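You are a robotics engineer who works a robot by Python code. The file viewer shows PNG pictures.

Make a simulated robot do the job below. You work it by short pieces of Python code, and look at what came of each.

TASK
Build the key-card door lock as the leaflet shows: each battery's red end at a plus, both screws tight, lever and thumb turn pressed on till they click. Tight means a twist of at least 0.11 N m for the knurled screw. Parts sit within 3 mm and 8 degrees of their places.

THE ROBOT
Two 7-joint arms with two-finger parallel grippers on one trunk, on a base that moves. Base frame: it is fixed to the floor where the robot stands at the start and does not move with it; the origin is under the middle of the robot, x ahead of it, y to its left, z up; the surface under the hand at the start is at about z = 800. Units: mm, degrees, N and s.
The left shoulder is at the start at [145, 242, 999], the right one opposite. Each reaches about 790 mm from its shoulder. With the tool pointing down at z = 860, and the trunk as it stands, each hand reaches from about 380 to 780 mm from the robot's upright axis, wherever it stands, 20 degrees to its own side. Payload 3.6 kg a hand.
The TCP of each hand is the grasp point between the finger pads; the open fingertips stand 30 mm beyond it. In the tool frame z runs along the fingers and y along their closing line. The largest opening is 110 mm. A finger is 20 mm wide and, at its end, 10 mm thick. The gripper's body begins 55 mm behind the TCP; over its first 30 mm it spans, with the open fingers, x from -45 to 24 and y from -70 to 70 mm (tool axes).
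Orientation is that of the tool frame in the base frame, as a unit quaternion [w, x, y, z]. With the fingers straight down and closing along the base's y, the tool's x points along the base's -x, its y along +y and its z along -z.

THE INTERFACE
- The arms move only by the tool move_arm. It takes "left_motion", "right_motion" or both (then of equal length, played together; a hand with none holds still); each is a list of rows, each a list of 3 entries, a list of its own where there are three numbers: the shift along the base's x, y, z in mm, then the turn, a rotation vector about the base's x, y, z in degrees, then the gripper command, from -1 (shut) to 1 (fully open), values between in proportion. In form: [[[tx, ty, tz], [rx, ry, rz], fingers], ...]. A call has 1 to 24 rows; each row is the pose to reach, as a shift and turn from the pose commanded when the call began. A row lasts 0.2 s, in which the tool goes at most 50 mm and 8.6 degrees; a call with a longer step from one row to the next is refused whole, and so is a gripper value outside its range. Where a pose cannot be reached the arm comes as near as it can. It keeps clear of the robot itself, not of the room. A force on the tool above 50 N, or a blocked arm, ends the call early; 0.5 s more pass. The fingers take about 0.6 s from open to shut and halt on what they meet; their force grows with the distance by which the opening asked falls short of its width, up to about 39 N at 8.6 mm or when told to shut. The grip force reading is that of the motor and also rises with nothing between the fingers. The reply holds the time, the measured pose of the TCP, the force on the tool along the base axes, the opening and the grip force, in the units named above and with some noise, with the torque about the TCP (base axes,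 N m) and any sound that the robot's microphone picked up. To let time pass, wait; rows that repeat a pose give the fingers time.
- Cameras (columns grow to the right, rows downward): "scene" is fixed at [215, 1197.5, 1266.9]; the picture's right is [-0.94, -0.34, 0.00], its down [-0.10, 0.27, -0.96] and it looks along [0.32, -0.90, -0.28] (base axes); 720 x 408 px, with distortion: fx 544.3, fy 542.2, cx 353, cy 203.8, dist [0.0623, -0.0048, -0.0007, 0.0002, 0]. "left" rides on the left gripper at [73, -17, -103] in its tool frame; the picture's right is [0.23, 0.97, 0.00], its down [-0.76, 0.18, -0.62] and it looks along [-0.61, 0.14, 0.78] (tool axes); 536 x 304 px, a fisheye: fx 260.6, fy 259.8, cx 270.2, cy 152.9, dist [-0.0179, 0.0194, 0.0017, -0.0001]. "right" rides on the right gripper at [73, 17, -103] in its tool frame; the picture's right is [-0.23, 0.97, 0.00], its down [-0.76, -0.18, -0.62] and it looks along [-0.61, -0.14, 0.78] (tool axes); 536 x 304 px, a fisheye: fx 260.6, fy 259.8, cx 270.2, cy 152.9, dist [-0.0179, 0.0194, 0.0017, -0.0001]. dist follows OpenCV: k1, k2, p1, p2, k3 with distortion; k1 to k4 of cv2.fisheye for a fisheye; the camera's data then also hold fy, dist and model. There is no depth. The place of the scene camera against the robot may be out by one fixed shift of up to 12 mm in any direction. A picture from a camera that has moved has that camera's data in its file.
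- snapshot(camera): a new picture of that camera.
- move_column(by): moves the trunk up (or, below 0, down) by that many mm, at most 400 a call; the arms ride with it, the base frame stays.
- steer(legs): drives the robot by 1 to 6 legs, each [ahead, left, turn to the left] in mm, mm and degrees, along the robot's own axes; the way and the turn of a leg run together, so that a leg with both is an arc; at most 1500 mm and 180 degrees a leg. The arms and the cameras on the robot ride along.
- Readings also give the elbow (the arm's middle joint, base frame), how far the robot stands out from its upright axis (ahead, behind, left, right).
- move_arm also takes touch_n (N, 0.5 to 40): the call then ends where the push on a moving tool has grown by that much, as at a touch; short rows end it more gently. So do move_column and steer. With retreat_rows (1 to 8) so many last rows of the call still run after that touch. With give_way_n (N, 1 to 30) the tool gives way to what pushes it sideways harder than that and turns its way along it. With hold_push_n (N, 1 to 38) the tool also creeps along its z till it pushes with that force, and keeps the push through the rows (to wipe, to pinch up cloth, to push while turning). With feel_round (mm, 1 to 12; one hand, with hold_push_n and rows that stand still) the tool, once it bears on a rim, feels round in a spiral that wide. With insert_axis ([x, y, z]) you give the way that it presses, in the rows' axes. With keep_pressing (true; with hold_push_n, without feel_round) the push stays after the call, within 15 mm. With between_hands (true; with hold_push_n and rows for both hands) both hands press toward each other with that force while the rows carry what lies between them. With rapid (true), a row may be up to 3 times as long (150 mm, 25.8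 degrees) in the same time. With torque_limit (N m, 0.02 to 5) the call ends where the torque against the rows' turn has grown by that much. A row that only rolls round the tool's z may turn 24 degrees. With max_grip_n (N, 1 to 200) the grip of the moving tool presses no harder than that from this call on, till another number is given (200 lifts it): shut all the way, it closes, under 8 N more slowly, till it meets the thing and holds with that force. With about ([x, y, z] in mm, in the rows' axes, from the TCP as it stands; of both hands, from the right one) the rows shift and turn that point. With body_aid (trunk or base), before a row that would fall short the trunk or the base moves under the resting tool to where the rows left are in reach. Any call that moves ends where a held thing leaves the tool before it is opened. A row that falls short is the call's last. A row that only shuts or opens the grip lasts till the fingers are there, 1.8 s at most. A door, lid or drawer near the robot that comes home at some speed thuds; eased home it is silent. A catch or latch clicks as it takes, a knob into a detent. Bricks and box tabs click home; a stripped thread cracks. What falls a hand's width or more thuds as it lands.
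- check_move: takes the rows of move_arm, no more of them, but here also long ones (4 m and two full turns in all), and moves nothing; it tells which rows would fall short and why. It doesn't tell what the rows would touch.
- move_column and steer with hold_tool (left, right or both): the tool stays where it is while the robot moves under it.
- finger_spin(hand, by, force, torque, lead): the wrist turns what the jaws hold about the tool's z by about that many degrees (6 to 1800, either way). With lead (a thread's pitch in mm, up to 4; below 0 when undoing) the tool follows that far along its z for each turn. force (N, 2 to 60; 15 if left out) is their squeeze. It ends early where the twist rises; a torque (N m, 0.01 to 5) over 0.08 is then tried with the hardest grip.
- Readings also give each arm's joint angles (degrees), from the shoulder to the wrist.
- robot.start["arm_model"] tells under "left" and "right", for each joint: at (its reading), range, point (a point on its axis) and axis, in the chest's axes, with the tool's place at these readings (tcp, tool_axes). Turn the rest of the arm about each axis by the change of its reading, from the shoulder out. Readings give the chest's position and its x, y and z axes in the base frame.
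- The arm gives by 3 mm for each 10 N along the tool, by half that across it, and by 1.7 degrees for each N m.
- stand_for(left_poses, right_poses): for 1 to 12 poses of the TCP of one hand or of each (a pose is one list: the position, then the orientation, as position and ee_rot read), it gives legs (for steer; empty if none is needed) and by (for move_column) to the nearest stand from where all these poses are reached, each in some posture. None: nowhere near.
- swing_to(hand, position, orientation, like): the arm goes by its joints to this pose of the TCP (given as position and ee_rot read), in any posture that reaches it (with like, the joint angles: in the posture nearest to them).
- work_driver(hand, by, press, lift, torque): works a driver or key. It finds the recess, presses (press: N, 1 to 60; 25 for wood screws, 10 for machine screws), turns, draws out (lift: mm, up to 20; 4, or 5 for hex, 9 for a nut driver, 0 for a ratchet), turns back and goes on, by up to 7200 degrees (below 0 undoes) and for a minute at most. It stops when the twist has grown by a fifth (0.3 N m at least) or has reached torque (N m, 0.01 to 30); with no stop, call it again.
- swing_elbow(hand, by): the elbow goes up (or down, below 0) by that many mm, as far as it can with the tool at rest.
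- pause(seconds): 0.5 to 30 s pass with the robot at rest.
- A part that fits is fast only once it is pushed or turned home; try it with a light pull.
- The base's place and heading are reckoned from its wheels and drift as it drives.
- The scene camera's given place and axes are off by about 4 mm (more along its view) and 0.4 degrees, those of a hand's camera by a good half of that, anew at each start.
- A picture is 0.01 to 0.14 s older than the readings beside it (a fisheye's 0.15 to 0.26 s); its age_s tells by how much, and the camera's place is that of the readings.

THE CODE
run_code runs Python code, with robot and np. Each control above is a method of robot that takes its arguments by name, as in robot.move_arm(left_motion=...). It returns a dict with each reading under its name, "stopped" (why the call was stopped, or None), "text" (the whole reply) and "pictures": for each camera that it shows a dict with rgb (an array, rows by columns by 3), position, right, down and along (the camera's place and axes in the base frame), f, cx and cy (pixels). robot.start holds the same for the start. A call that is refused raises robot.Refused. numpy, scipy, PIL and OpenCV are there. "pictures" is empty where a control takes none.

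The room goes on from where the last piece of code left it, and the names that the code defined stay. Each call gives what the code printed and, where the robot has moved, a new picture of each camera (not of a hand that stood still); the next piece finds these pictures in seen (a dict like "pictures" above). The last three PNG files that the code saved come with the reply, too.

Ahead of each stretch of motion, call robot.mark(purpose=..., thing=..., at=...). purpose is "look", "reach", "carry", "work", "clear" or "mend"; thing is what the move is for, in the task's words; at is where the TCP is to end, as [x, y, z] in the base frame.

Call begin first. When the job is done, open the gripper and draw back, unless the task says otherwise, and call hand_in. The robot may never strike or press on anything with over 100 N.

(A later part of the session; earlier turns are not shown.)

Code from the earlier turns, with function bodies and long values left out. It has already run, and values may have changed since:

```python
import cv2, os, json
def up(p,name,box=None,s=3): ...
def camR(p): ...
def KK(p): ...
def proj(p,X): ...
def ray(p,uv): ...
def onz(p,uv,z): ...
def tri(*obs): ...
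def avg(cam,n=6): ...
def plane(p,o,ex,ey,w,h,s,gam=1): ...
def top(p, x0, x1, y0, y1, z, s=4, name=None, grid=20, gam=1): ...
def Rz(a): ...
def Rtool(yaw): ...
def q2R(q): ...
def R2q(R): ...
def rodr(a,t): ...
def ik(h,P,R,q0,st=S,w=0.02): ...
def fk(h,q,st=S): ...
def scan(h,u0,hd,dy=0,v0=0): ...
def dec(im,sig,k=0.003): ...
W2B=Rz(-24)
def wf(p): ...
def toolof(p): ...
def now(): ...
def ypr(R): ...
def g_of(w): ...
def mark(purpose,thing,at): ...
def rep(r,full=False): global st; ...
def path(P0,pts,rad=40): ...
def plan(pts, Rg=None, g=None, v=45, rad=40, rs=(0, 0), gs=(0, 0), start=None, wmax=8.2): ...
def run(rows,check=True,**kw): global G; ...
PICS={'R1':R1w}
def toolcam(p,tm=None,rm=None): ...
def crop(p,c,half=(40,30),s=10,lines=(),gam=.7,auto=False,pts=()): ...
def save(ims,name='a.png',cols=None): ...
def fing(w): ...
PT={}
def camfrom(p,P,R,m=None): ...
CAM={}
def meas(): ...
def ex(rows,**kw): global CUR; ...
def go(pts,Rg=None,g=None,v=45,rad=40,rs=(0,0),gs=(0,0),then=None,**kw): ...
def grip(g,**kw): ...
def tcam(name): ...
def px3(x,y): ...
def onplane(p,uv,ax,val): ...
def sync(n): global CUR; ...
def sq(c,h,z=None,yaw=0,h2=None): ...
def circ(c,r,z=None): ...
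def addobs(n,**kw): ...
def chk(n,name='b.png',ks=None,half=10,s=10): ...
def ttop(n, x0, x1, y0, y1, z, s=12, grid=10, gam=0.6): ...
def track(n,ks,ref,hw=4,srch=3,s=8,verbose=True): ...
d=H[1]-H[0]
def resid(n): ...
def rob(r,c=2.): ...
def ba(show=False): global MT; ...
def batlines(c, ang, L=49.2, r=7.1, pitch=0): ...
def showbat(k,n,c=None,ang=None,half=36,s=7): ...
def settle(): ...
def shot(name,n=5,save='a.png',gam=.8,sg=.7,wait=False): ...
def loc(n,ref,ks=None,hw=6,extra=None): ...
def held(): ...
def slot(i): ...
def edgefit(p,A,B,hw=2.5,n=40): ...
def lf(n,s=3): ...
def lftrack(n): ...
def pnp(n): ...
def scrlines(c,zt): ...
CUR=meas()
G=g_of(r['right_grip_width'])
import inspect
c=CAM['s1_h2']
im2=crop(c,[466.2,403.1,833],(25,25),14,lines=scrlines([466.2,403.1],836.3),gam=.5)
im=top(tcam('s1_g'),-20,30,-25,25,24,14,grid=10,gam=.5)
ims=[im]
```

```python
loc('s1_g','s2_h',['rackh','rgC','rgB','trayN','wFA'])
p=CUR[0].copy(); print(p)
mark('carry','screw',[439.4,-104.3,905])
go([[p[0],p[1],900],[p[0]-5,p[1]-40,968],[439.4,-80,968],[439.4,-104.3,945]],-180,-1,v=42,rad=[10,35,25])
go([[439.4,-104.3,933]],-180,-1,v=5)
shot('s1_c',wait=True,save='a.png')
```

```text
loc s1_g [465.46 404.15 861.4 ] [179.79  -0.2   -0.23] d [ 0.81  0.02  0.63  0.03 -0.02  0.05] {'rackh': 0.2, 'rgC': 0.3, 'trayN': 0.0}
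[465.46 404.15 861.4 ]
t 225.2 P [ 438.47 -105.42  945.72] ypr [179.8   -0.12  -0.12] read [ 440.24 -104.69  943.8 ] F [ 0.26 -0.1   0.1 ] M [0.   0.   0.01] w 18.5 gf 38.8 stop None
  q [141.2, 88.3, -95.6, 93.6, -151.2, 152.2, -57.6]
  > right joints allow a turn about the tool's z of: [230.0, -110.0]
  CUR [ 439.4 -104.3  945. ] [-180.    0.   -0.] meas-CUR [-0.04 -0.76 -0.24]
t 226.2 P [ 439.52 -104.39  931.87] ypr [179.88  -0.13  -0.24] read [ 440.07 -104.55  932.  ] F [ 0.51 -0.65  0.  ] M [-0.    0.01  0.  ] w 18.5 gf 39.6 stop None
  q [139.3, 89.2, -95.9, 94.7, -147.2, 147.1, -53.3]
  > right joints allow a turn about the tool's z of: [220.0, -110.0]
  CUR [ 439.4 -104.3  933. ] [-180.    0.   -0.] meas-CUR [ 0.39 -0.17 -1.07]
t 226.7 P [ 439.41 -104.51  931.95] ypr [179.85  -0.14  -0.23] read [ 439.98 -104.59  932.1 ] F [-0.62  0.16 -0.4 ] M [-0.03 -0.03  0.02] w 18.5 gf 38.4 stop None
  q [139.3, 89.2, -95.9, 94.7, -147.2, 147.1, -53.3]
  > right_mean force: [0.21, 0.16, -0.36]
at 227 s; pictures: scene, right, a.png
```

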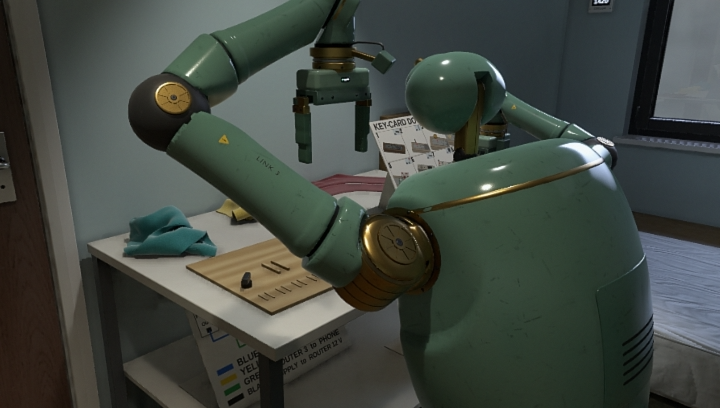

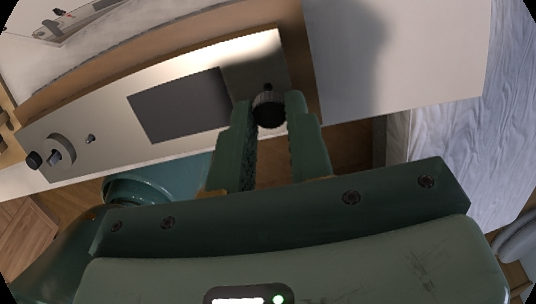

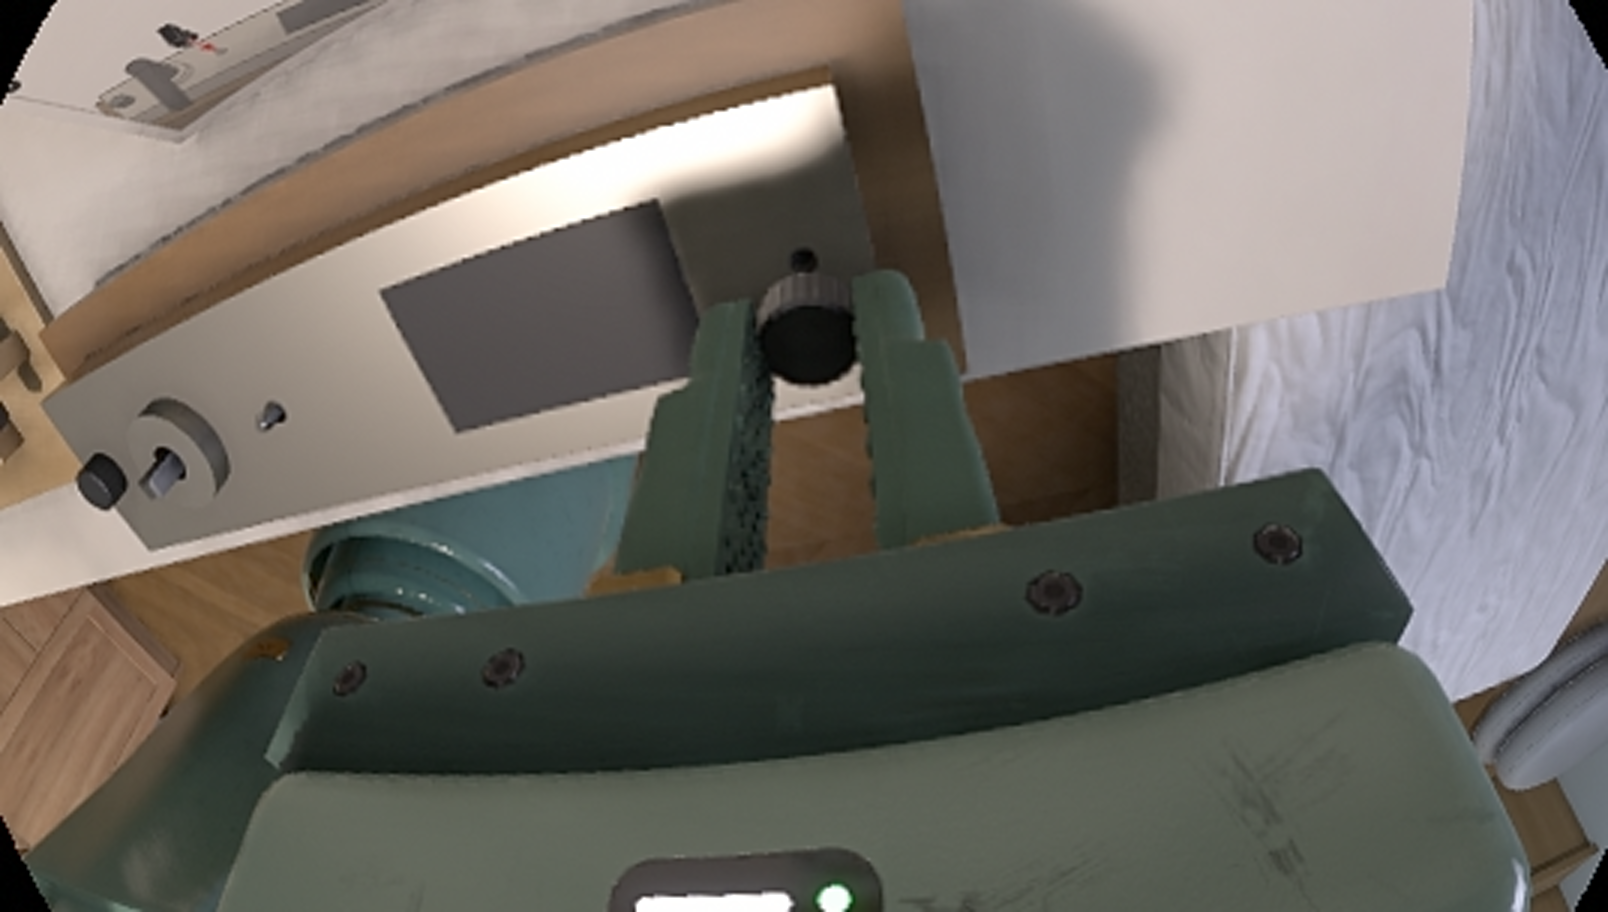

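```python
for k in ['wFA','rackh','shaft','Kr1','Kr2','Kr3','Kr4','KFA','trayN']+[k for k in PT if k.startswith('K') or k.startswith('post') or k.startswith('w')]:
    print(k,np.round(PT[k],2), np.round(np.array(proj(CAM['s1_c'],PT[k])).ravel()*3+1,1))
from PIL import Image
def zoom(n,x0,x1,y0,y1,s=8,gam=0.7):
    c=CAM[n]; img=c['rgb'].astype(np.float32)
    a=img[y0:y1,x0:x1]
    a=cv2.resize(a,None,fx=s,fy=s,interpolation=cv2.INTER_CUBIC)
    a=255*(np.clip(a,0,255)/255)**gam
    return a.astype(np.uint8)
im=top(CAM['s1_c'],400,490,-130,40,867.4,7,grid=10,gam=.6)
im2=top(tcam('s1_c'),-20,30,-25,25,64.6,12,grid=10,gam=.6)
save([im,im2],'a.png',1)
```

```text
wFA [499.13 209.77 836.9 ] [ 40.4 332.6]
rackh [467.24 443.41 826.  ] [-63.1 471.8]
shaft [440.06  64.52 875.17] [265.7 424.5]
Kr1 [415.06 -77.93 868.1 ] [730.7 373. ]
Kr2 [415.33   2.76 868.1 ] [463.8 433.7]
Kr3 [463.02   3.19 868.1 ] [386.3 291.5]
Kr4 [463.16 -76.98 868.1 ] [667.8 200.6]
KFA [477.76 187.8  867.35] [ 42.4 402.9]
trayN [415.47 254.73 806.17] [132.2 460.2]
postA [439.86 172.73 864.21] [116.6 466.2]
postB [ 440.43 -103.87  864.2 ] [807.2 254.9]
wFA [499.13 209.77 836.9 ] [ 40.4 332.6]
KA [438.75 171.62 867.41] [115. 473.]
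KFA [477.76 187.8  867.35] [ 42.4 402.9]
Kr1 [415.06 -77.93 868.1 ] [730.7 373. ]
Kr2 [415.33   2.76 868.1 ] [463.8 433.7]
Kr3 [463.02   3.19 868.1 ] [386.3 291.5]
Kr4 [463.16 -76.98 868.1 ] [667.8 200.6]
at 227 s; pictures: a.png
```

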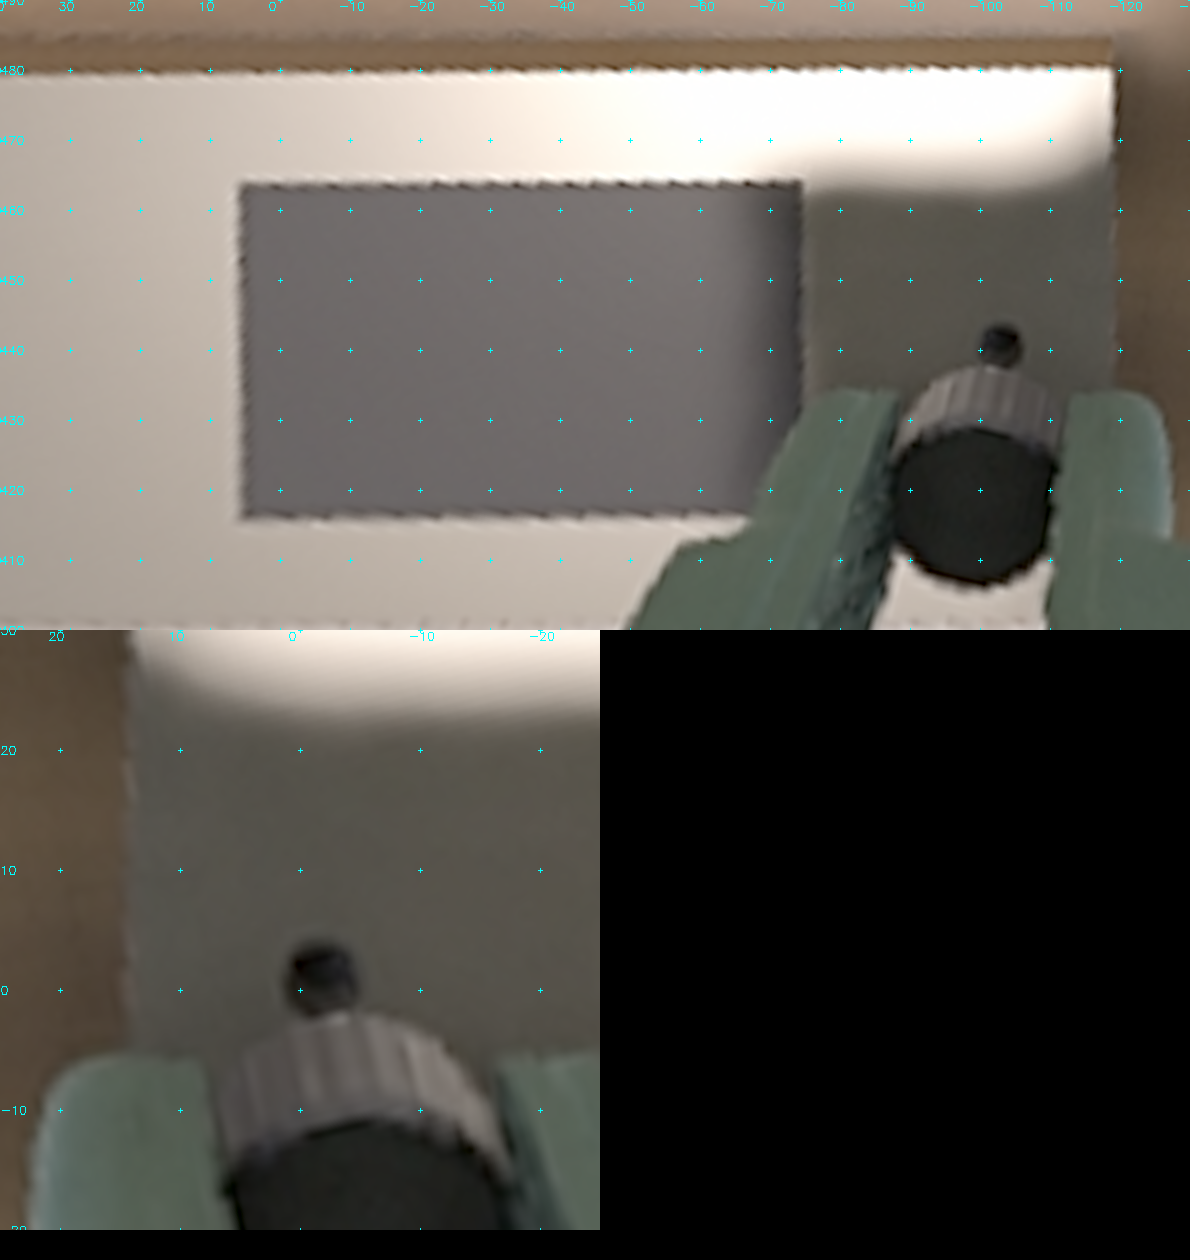

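```python
p=CUR[0].copy()
tx,ty=p[0]+0.2,p[1]+1.1
r=go([[tx,ty,926],[tx,ty,904.5]],None,-1,v=5,rad=3,touch_n=4)
shot('s1_p',wait=True,save='a.png')
```

```text
t 228.9 P [ 438.55 -102.89  906.5 ] ypr [179.79  -0.07  -0.03] read [ 440.75 -103.37  905.9 ] F [-0.19  2.65 -0.8 ] M [ 0.02 -0.02  0.02] w 18.5 gf 38.8 stop stopped in row 8 (right hand): the force on the tool changed by as much as was asked; the commanded pose now lies on the row's line, as far along as the tool got
  q [136.4, 90.8, -97.1, 96.7, -141.1, 138.6, -46.5]
  > right joints allow a turn about the tool's z of: [220.0, -120.0]
  > stopped in row 8 (right hand): the force on the tool changed by as much as was asked; the commanded pose now lies on the row's line, as far along as the tool got
  CUR [ 439.65 -103.13  906.2 ] [179.83  -0.15   0.01] meas-CUR [0. 0. 0.]
t 229.4 P [ 438.48 -102.92  906.48] ypr [179.79  -0.09  -0.03] read [ 440.75 -103.37  905.9 ] F [0.47 2.4  0.3 ] M [0.06 0.03 0.  ] w 18.5 gf 38.5 stop None
  q [136.4, 90.8, -97.1, 96.8, -141.1, 138.5, -46.4]
  > right_mean force: [1.6, 2.24, -0.69]
at 229 s; pictures: scene, right, a.png
```

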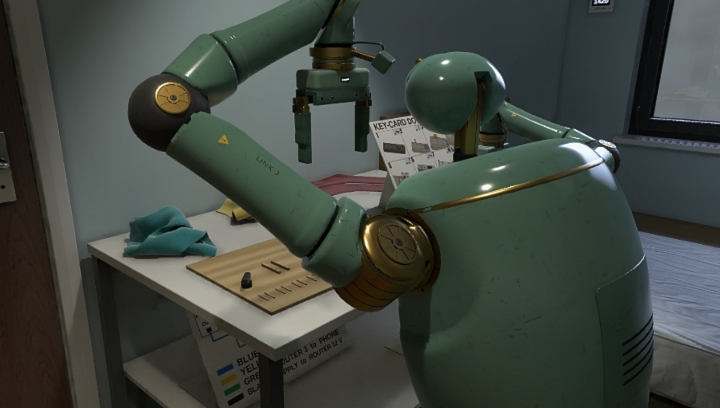

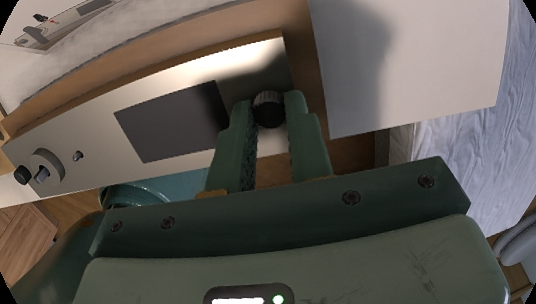

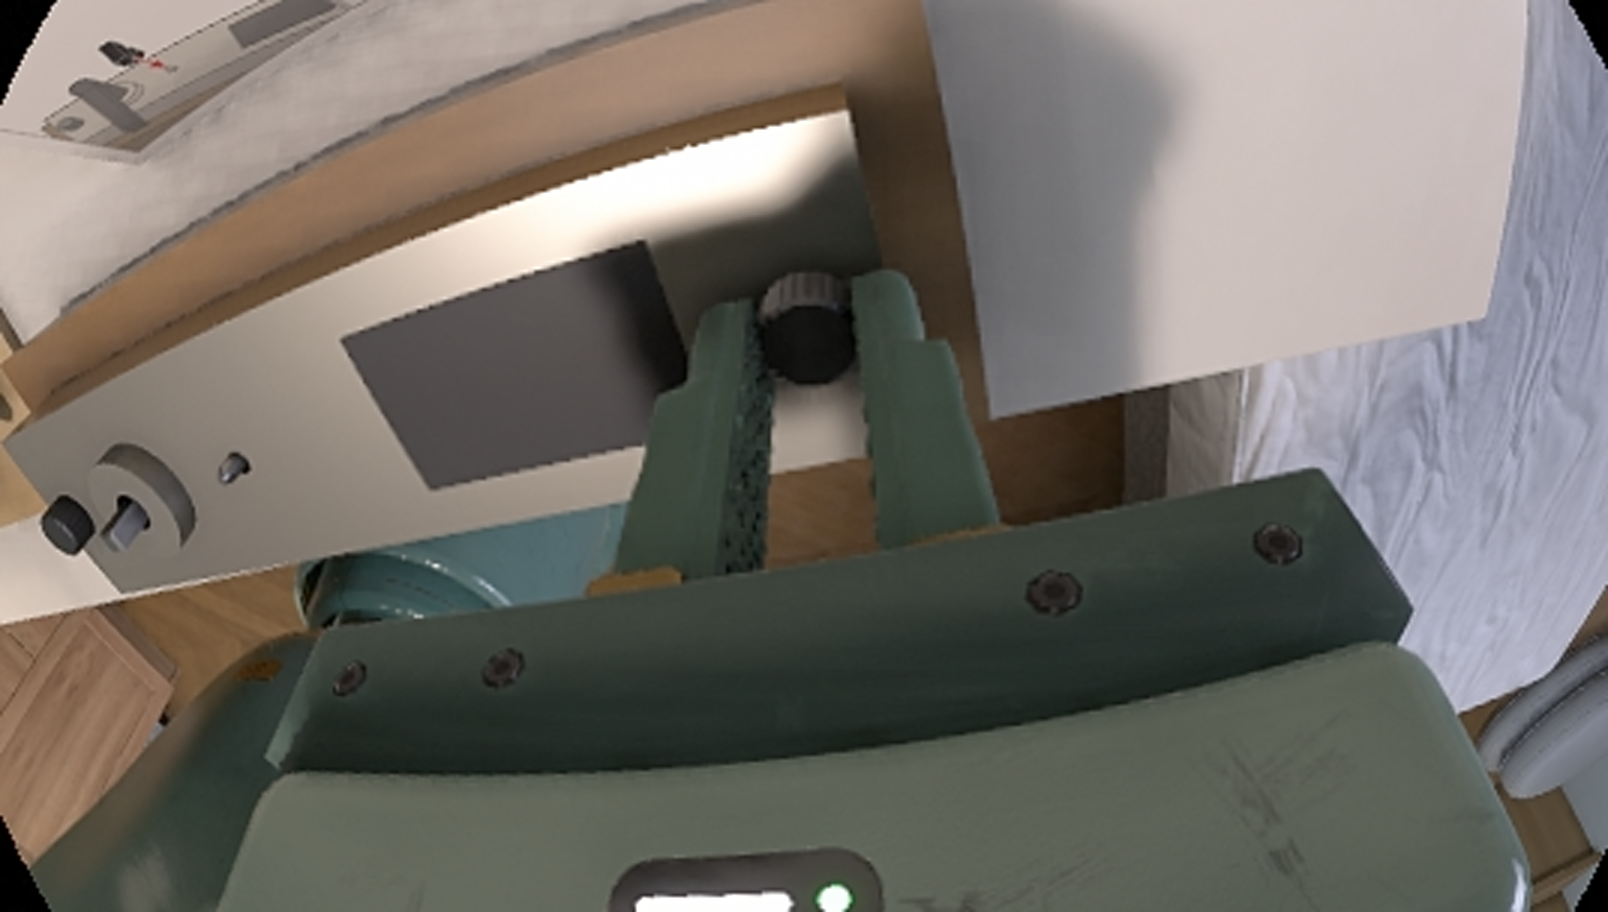

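```python
im=top(CAM['s1_p'],400,490,-130,40,867.4,7,grid=10,gam=.6)
im2=top(tcam('s1_p'),-20,30,-25,25,24,12,grid=10,gam=.6)
im3=top(tcam('s2_in'),-20,30,-25,25,24,12,grid=10,gam=.6)
save([im],'a.png',1); save([im2,im3],'b.png')
for n in ['s2_c','s2_p','s2_in','s2_t','s2_t2','s1_c','s1_p']:
    print(n,[k for k in CAM[n].keys()] if n=='s2_c' else '', np.round(CAM[n]['position'],2))
```

```text
s2_c ['position', 'right', 'down', 'along', 'f', 'cx', 'cy', 'fy', 'dist', 'model', 'age_s', 'rgb', 'rgbf', 'tool', 'P', 'R'] [ 511.57  155.55 1037.57]
s2_p  [ 512.57  156.08 1021.96]
s2_in  [ 511.48  154.96 1009.2 ]
s2_t  [ 513.06  151.77 1007.09]
s2_t2  [ 513.5   188.02 1006.64]
s1_c  [ 511.79 -120.9  1035.86]
s1_p  [ 511.87 -119.99 1009.65]
at 229 s; pictures: a.png, b.png
```

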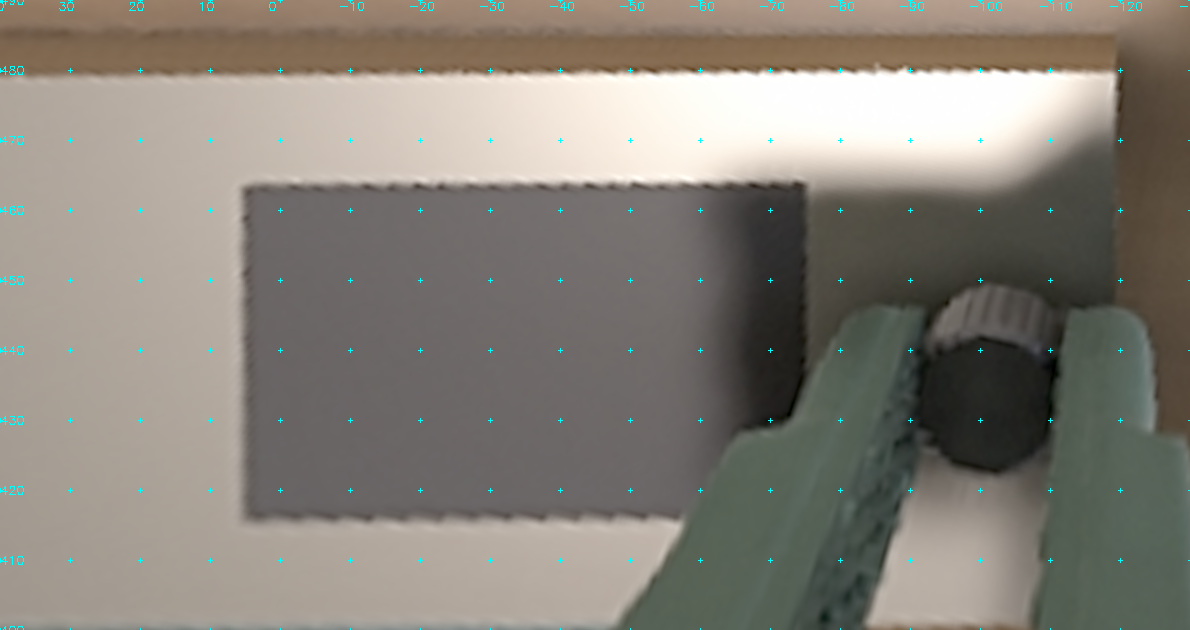

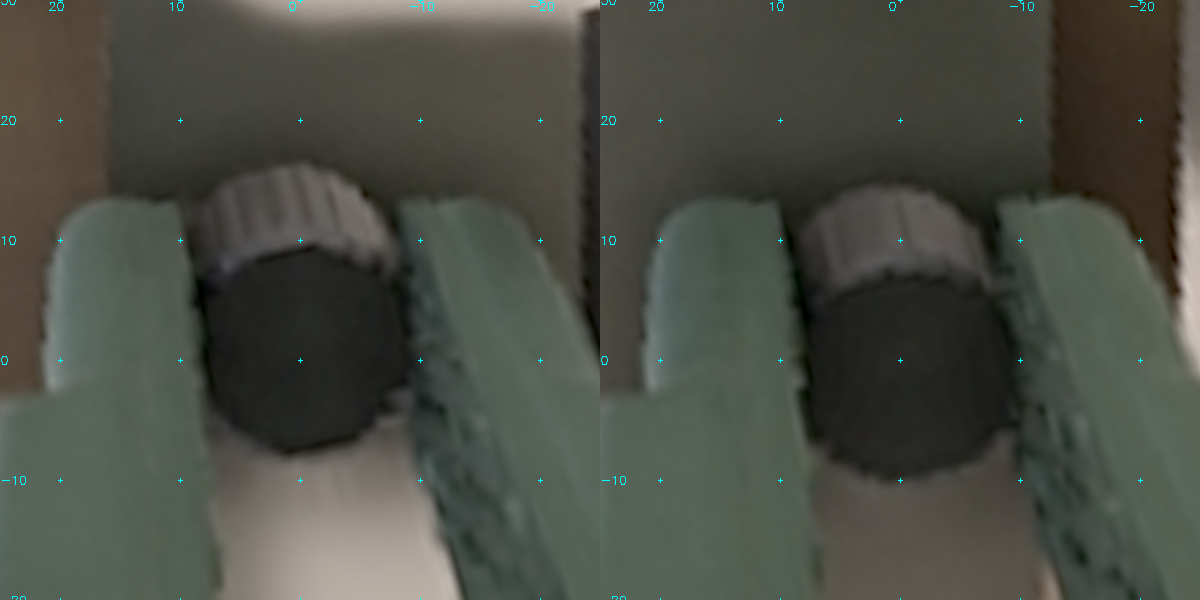

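```python
p=CUR[0].copy()
mark('work','screw',[p[0]+1.1,p[1]+0.3,902.3])
g27=g_of(27)
d=W2B(np.array([1.1,0.3,-0.4])) if callable(W2B) else W2B@np.array([1.1,0.3,-0.4])
print(d)
d=[float(x) for x in d]
assert np.linalg.norm(d)<2
r=robot.move_arm(right_motion=[[[0,0,-0.4],[0,0,0],g27],[d,[0,0,0],g27]])
rep(r)
r=robot.finger_spin(hand='right',by=1800,force=15,torque=0.17,lead=0.8)
rep(r); print(r['text'][:600]); CUR=meas(); G=g_of(r['right_grip_width'])
shot('s1_t',wait=True,save='a.png')
```

```text
Traceback (most recent call last):
  File "code92", line 4, in <module>
    d=W2B(np.array([1.1,0.3,-0.4])) if callable(W2B) else W2B@np.array([1.1,0.3,-0.4])
                                                          ~~~^~~~~~~~~~~~~~~~~~~~~~~~~
ValueError: matmul: Input operand 0 does not have enough dimensions (has 0, gufunc core with signature (n?,k),(k,m?)->(n?,m?) requires 1)
at 229 s; pictures: none, as the robot has not moved
```

```python
d=W2B.apply(np.array([1.1,0.3,-0.4]))
print(d)
d=[float(x) for x in d]
assert np.linalg.norm(d)<2 and d[1]<0
r=robot.move_arm(right_motion=[[[0,0,-0.4],[0,0,0],g27],[d,[0,0,0],g27]])
rep(r)
r=robot.finger_spin(hand='right',by=1800,force=15,torque=0.17,lead=0.8)
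rep(r); print(r['text'][:600]); CUR=meas(); G=g_of(r['right_grip_width'])
shot('s1_t',wait=True,save='a.png')
```

```text
[ 1.13 -0.17 -0.4 ]
t 230.3 P [ 438.77 -102.78  906.13] ypr [179.79  -0.05  -0.04] read [ 440.93 -103.29  905.6 ] F [ 0.65 -1.46  0.8 ] M [ 0.02 -0.   -0.01] w 27.2 gf 0.0 stop None
  q [136.3, 90.8, -97.1, 96.8, -141.0, 138.4, -46.3]
  > right joints allow a turn about the tool's z of: [210.0, -120.0]
t 292.7 P [ 441.06 -103.14  906.45] ypr [168.44   0.34  -0.1 ] read [ 441.55 -103.45  905.4 ] F [-0.06  0.63  0.4 ] M [ 0.03 -0.03  0.  ] w 30.4 gf 0.1 stop the twist at the wrist rose to the torque asked for
  q [28.5, 111.8, -11.4, 96.1, -100.8, 102.6, -18.9]
  > right_mean force: [-0.51, 0.28, -0.43]
  > fingers rolled: 1451.0
  > strokes: 11
  > stopped: the twist at the wrist rose to the torque asked for
clock: 292.7
left_position: [526.4, 426.9, 1129.9]
left_ee_rot: [-0.001, 0.206, 0.979, -0.001]
left_contact_force: [0.1, -0.2, -0.1]
left_mean force: [0.12, 0.36, -0.26]
left_moment: [0.0, 0.01, -0.01]
left_grip_width: 110.2
left_grasp_force: 0.2
left_joint angles: [155.0, 37.9, -67.5, 114.6, -91.9, 147.0, -142.5]
left_elbow: [644.8, 658.0, 1187.2]
right_position: [361.3, -274.1, 905.4]
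right_ee_rot: [0.0, 0.952, -0.305, -0.002]
right_contact_force: [0.2, 0.6, 0.4]
right_mean force: [-0.51, 0.28, -0.43]
right_moment: [0.02, -0.04, 0.0]
right_grip_width: 30.4
right_grasp_force: 0.1
right_joint 
t 293.2 P [ 440.97 -103.2   906.45] ypr [168.44   0.34  -0.1 ] read [ 441.46 -103.49  905.4 ] F [0.25 0.66 0.1 ] M [ 0.01 -0.02 -0.01] w 30.4 gf 0.1 stop None
  q [28.6, 111.8, -11.5, 96.1, -100.8, 102.6, -18.9]
  > right_mean force: [0.63, 0.26, 0.17]
at 293 s; pictures: scene, right, a.png
```

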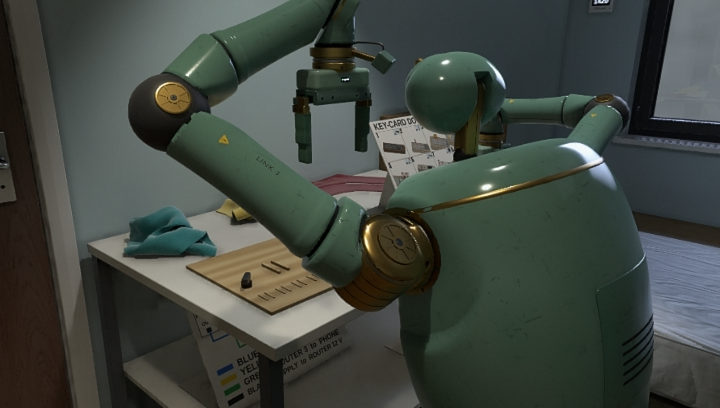

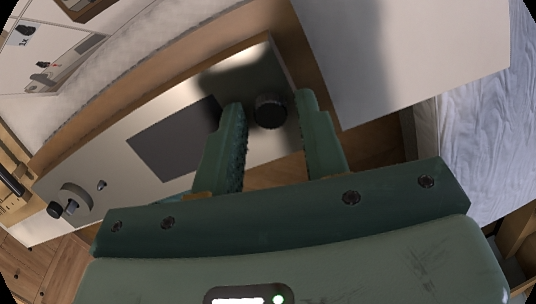

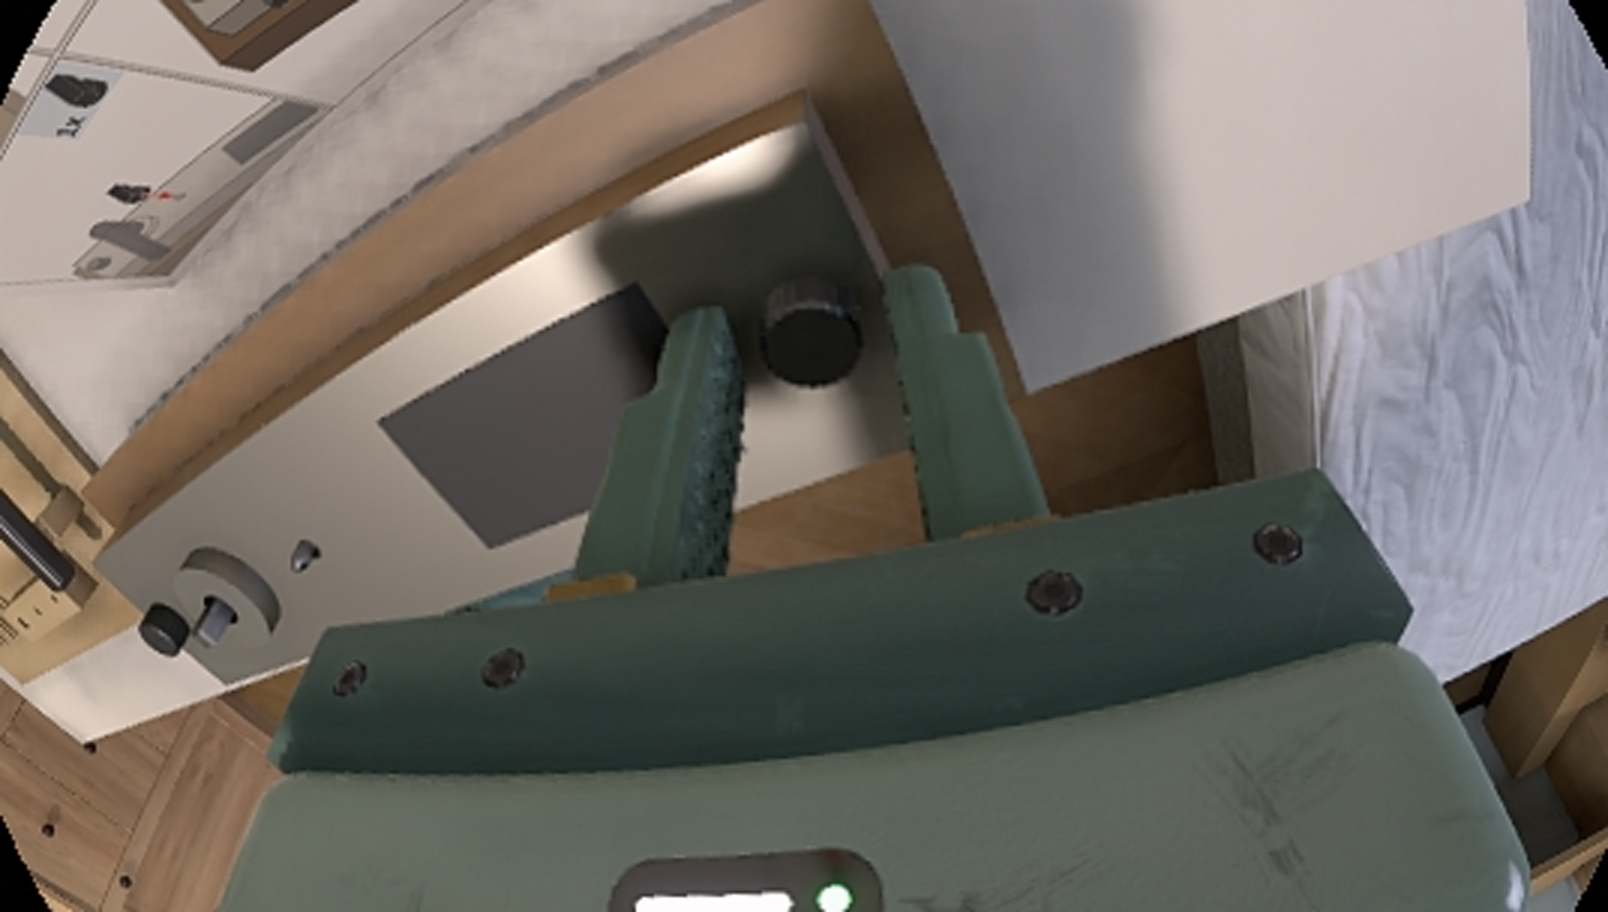

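```python
print(r['text'][600:])
im=top(CAM['s1_t'],400,490,-130,40,867.4,7,grid=10,gam=.6)
ims=[top(tcam(n),-20,30,-25,25,24,9,grid=10,gam=.5) for n in ['s1_p','s1_t','s2_t','s2_t2']]
save([im],'a.png',1); save(ims,'b.png')
print(list(PT.keys()))
```

```text
angles: [28.5, 111.8, -11.4, 96.1, -100.8, 102.6, -18.9]
right_elbow: [107.2, -137.5, 1108.9]
trunk travel left (down, up): [-118.0, 645.0]
robot x, y, heading: [177.1, 413.7, -23.7]
stands out: [544.0, 277.0, 483.0, 617.0]
chest position: [294.9, 360.5, 1002.8]
chest axes: [[0.8543, -0.3794, -0.3552], [0.4059, 0.9139, 0.0002], [0.3246, -0.1443, 0.9348]]
fingers rolled: 1451.0
strokes: 11
stopped: the twist at the wrist rose to the torque asked for
['sp_top', 'pcb_hn', 'pcb_hf', 'pcb_c1', 'pcb_c2', 'pcb_c3', 'pcb_c4', 'scr1', 'scr2', 'cvB', 'cvT', 'rd1', 'rd2', 'hub', 'postA', 'postB', 'hole', 'plNA', 'plFA', 'plNB', 'plFB', 'p1', 'm1', 'p2', 'p3', 'm3', 'p4', 'shaft', 'pinN', 'pinF', 'sN', 'sF', 'sp2', 'can1', 'can4', 'can3', 'can2', 'rackh', 'rd3', 'rgA', 'rgB', 'rgC', 'hFA', 'hFB', 'hNB', 'cvS', 'cvNB', 'L0', 'L2', 'L4', 'L5', 'L7', 'L8', 'L10', 'L11', 'L13', 'L1', 'L6', 'L9', 'wFA', 'trayN', 'KA', 'KFA', 'Kr1', 'Kr2', 'Kr3', 'Kr4']
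at 293 s; pictures: a.png, b.png
```

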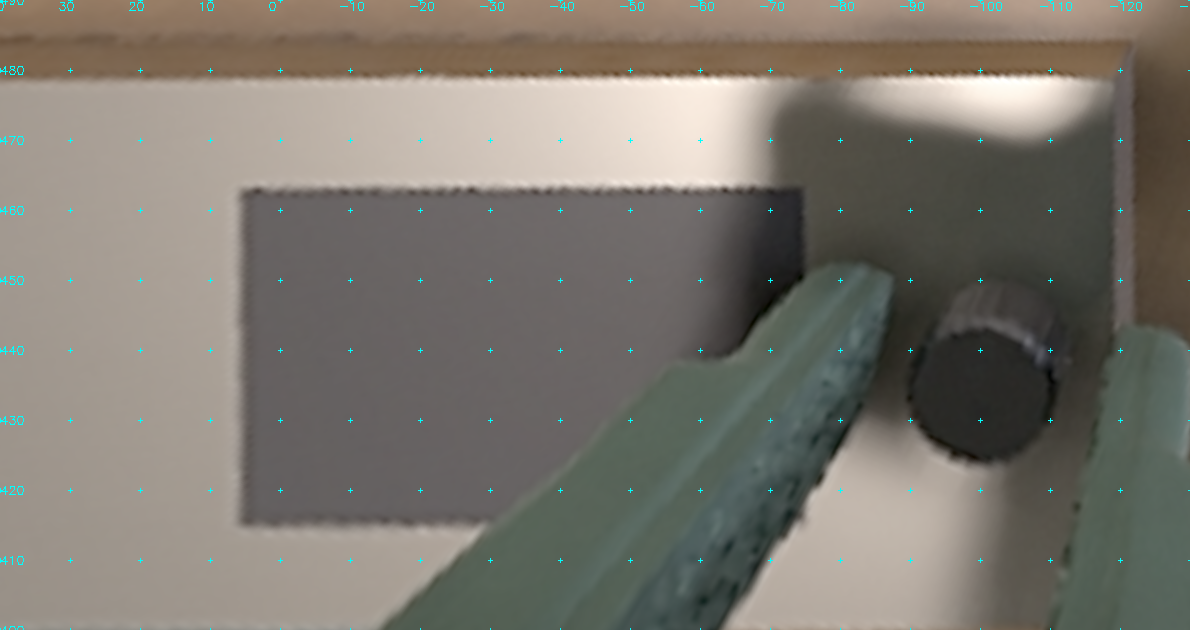

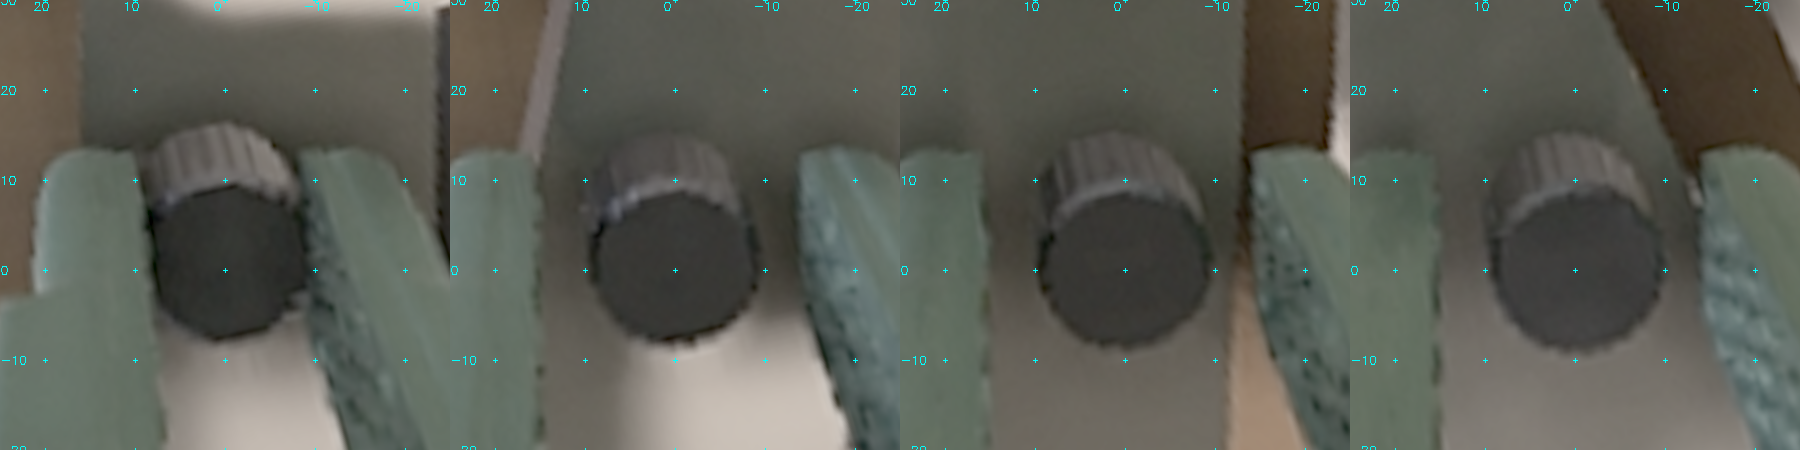

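```python
def vz(n,P,half=(45,35),s=6,gam=.6,lines=()):
    c=CAM[n]; uv=np.array(proj(c,np.array(P,float))).ravel()
    x0,y0=int(round(uv[0]-half[0])),int(round(uv[1]-half[1]))
    W,H=2*half[0],2*half[1]
    img=c['rgbf'] if 'rgbf' in c else c['rgb']
    img=np.asarray(img,np.float32)
    M=np.array([[1/s,0,x0],[0,1/s,y0]],np.float32)
    a=cv2.warpAffine(img,M,(W*s,H*s),flags=cv2.INTER_CUBIC|cv2.WARP_INVERSE_MAP)
    a=np.ascontiguousarray((255*(np.clip(a,0,255)/255)**gam).astype(np.uint8))
    for L in lines:
        q=np.array([np.array(proj(c,np.array(p,float))).ravel() for p in L])
        q=((q-[x0,y0])*s*16).astype(np.int32)
        cv2.polylines(a,[q],False,(0,255,255),1,cv2.LINE_AA,4)
    cv2.putText(a,f'{n} {x0},{y0} s{s}',(3,14),cv2.FONT_HERSHEY_SIMPLEX,.5,(255,0,0),1)
    return a
for n in CAM:
    uv=np.array(proj(CAM[n],np.array([585,290,840.]))).ravel()
    if 0<uv[0]<536 and 0<uv[1]<304: print(n,np.round(uv),np.round(CAM[n]['position']),round(float(np.linalg.norm(CAM[n]['position']-np.array([585,290,840])))))
```

```text
R1 [253. 149.] [ 347.  372. 1166.] 412
sp_h [399. 177.] [ 482.  514. 1039.] 317
sp_g [414. 214.] [483. 516. 986.] 287
R0 [369. 159.] [ 352.   73. 1166.] 456
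pcb_h [289. 236.] [569. 493. 973.] 243
pcb_h2 [336. 222.] [539. 450. 955.] 202
pcb_g [344. 228.] [538. 443. 944.] 190
b4_h [326. 171.] [639. 395. 963.] 170
b4_g [328. 194.] [640. 393. 943.] 156
b4_c [ 1. 40.] [515. -72. 996.] 400
b2_h [478. 228.] [568. 612. 964.] 345
b2_g [488. 239.] [571. 608. 943.] 335
cv_h [241. 259.] [684. 554. 990.] 319
cv_g [239. 292.] [685. 554. 947.] 302
at 293 s; pictures: none, as the robot has not moved
```

```python
ims=[vz(n,[545,290,835],(75,55),4) for n in ['R1','sp_g','pcb_h','pcb_g','b4_h','cv_h']]
save(ims,'a.png',3)
ims=[vz(n,[560,290,835],(100,75),4) for n in ['b4_h','b4_g','pcb_h2','pcb_g']]
save(ims,'b.png',2)
```

```text
at 293 s; pictures: a.png, b.png
```

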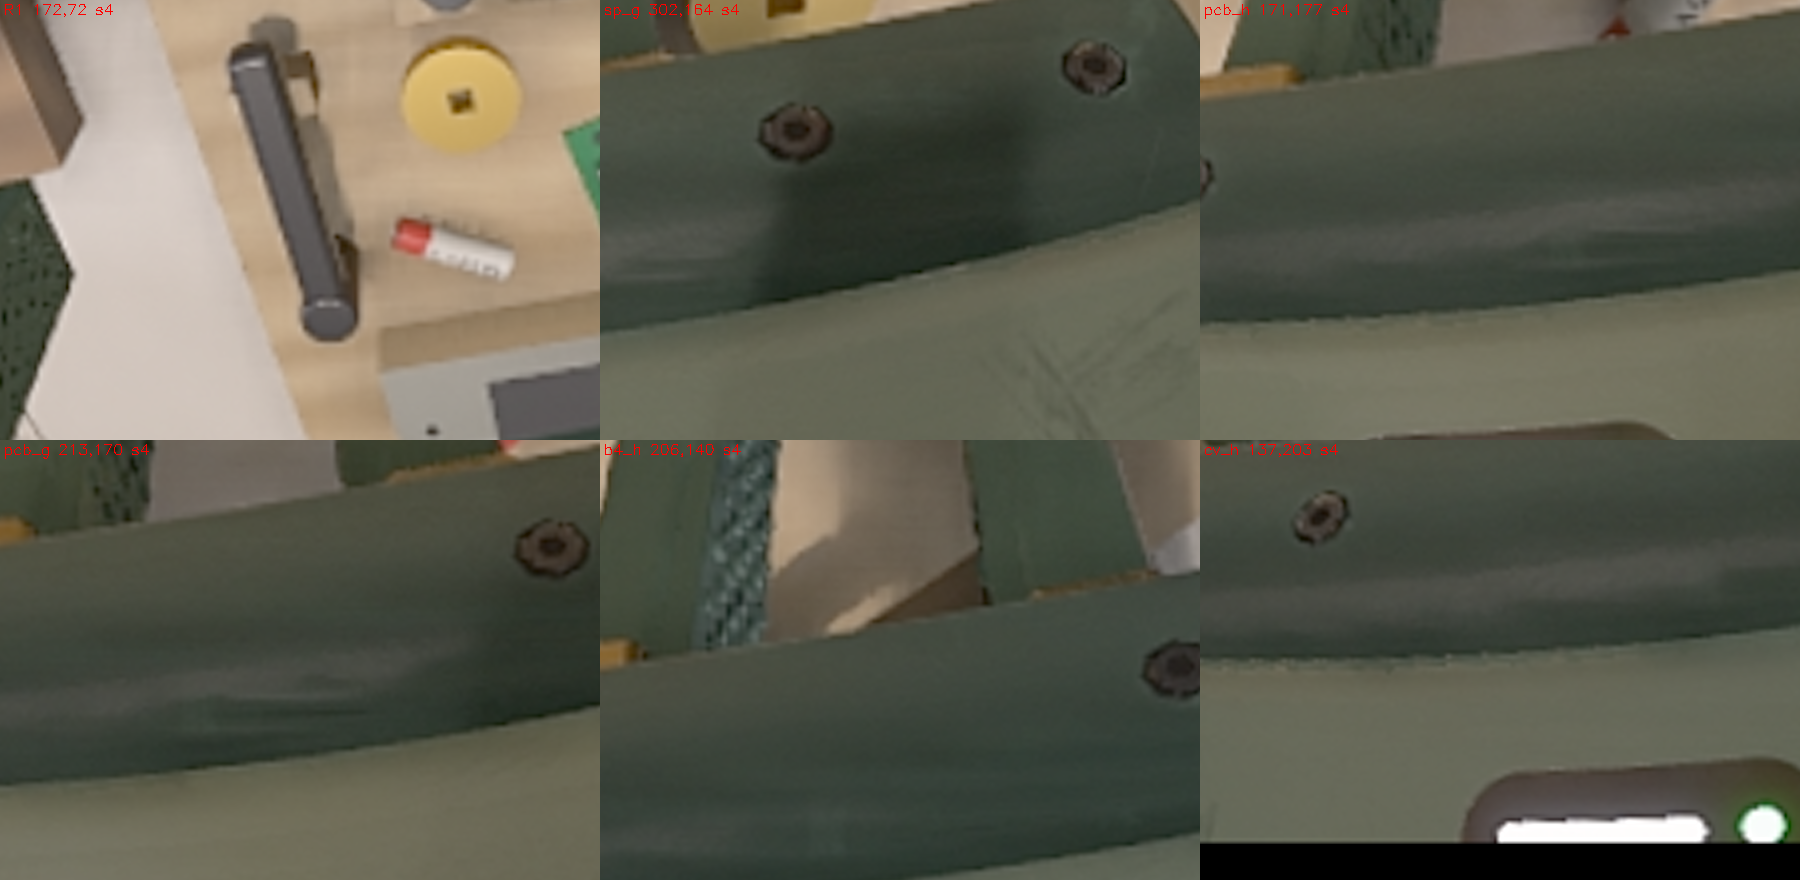

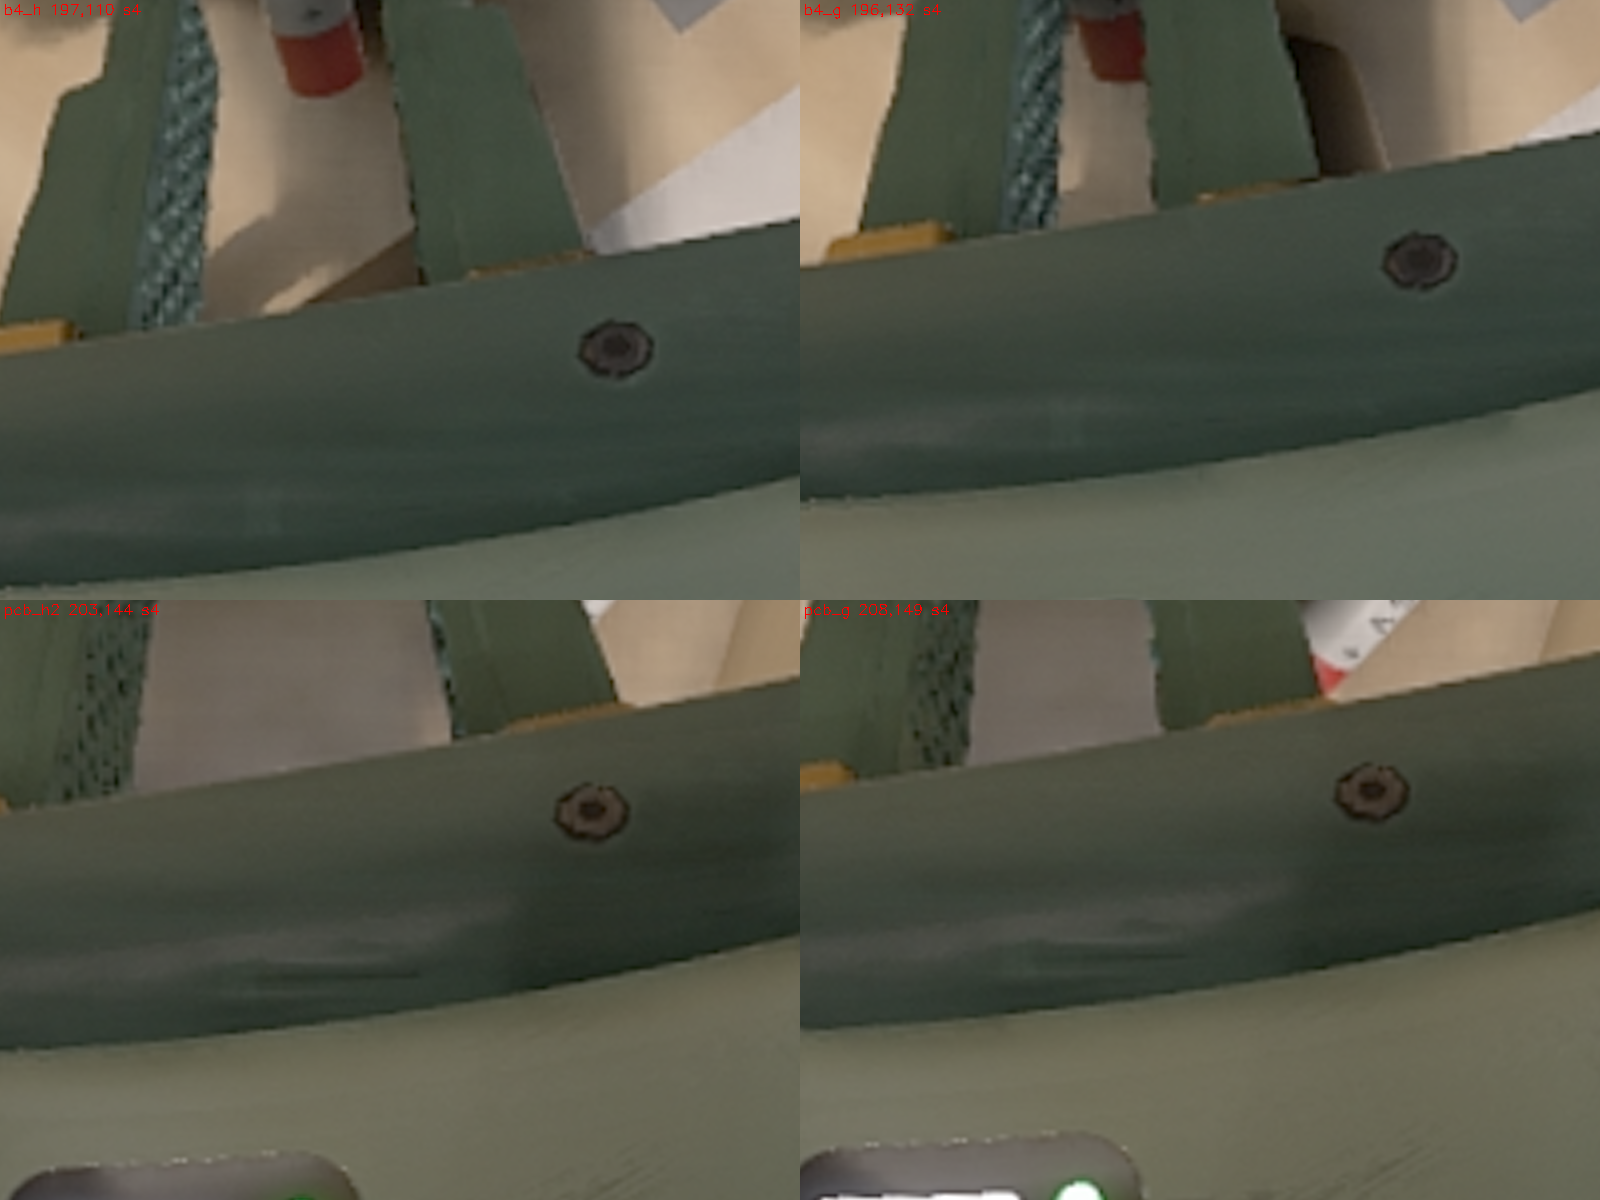

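```python
def vis(n,P):
    uv=np.array(proj(CAM[n],np.array(P,float))).ravel()
    ok=0<uv[0]<536 and 0<uv[1]<304 and (uv[1]<208-(uv[0]-110)*0.16 or uv[0]<80 or uv[0]>470)
    return ok,uv
for P in [[585,290,845],[585,290,815],[540,290,850],[475,290,850]]:
    print(P,[(n,tuple(np.round(vis(n,P)[1]).astype(int).tolist())) for n in CAM if vis(n,P)[0]])
print(list(PICS.keys()))
```

```text
[585, 290, 845] [('R1', (253, 151)), ('R0', (370, 160)), ('b2_h', (480, 231)), ('b2_g', (490, 243))]
[585, 290, 815] [('R1', (254, 140)), ('R0', (365, 150)), ('b4_h', (320, 147)), ('b4_g', (323, 166)), ('b4_c', (16, 32)), ('b4_p', (10, 34)), ('b4_in', (8, 37)), ('b4_rel', (8, 36)), ('b1_c', (6, 40)), ('b1_in', (4, 42)), ('b1_rel', (3, 41)), ('b2_g', (479, 222))]
[540, 290, 850] [('R1', (245, 129)), ('R0', (381, 141)), ('hub_h', (380, 50)), ('hub_g', (413, 89)), ('hub_c', (87, 17)), ('hub_p', (51, 41)), ('hub_in', (2, 60)), ('b4_c', (10, 73)), ('b4_p', (3, 76)), ('b4_in', (1, 79)), ('b4_rel', (1, 79)), ('b1_c', (0, 81)), ('s2_c', (93, 7)), ('s2_p', (85, 14)), ('s2_in', (73, 16)), ('s2_t', (72, 21))]
[475, 290, 850] [('R1', (232, 90)), ('R0', (398, 107)), ('hub_h', (381, 141)), ('hub_c', (115, 81)), ('hub_p', (81, 101)), ('hub_in', (43, 130)), ('b3_c', (4, 146)), ('b4_c', (33, 115)), ('b4_p', (27, 118)), ('b4_in', (26, 122)), ('b4_rel', (26, 121)), ('b1_c', (24, 121)), ('b1_in', (22, 123)), ('b1_rel', (22, 122)), ('b2_c', (18, 126)), ('b2_in', (16, 129)), ('b2_rel', (16, 128)), ('s2_h', (391, 82)), ('s2_g', (405, 92)), ('s2_c', (122, 76)), ('s2_p', (117, 86)), ('s2_in', (108, 92)), ('s2_t', (109, 95)), ('s2_t2', (108, 17)), ('s1_h', (447, 73)), ('s1_h2', (447, 73)), ('s1_g', (463, 80)), ('s1_t', (18, 197))]
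['R1', 'sp_h', 'sp_g', 'hole_h', 'R0', 'sp_in', 'sp_in2', 'sp_free', 'hub_h', 'hub_g', 'hub_c', 'hub_p', 'hub_in', 'pcb_h', 'pcb_h2', 'pcb_g', 'pcb_c', 'pcb_p', 'pcb_p2', 'pcb_in', 'b3_h', 'b3_h2', 'b3_g', 'b3_c', 'b3_p', 'b3_in', 'b3_in2', 'b3_rel', 'b4_h', 'b4_g', 'b4_c', 'b4_p', 'b4_in', 'b4_rel', 'b1_h', 'b1_g', 'b1_c', 'b1_in', 'b1_rel', 'b2_h', 'b2_g', 'b2_c', 'b2_in', 'b2_rel', 'cv_h', 'cv_g', 'cv_c', 'cv_p', 'cv_in', 'cv_in2', 's2_h', 's2_g', 's2_c', 's2_p', 's2_in', 's2_t', 's2_t2', 's1_h', 's1_h2', 's1_g', 's1_c', 's1_p', 's1_t']
at 293 s; pictures: none, as the robot has not moved
```

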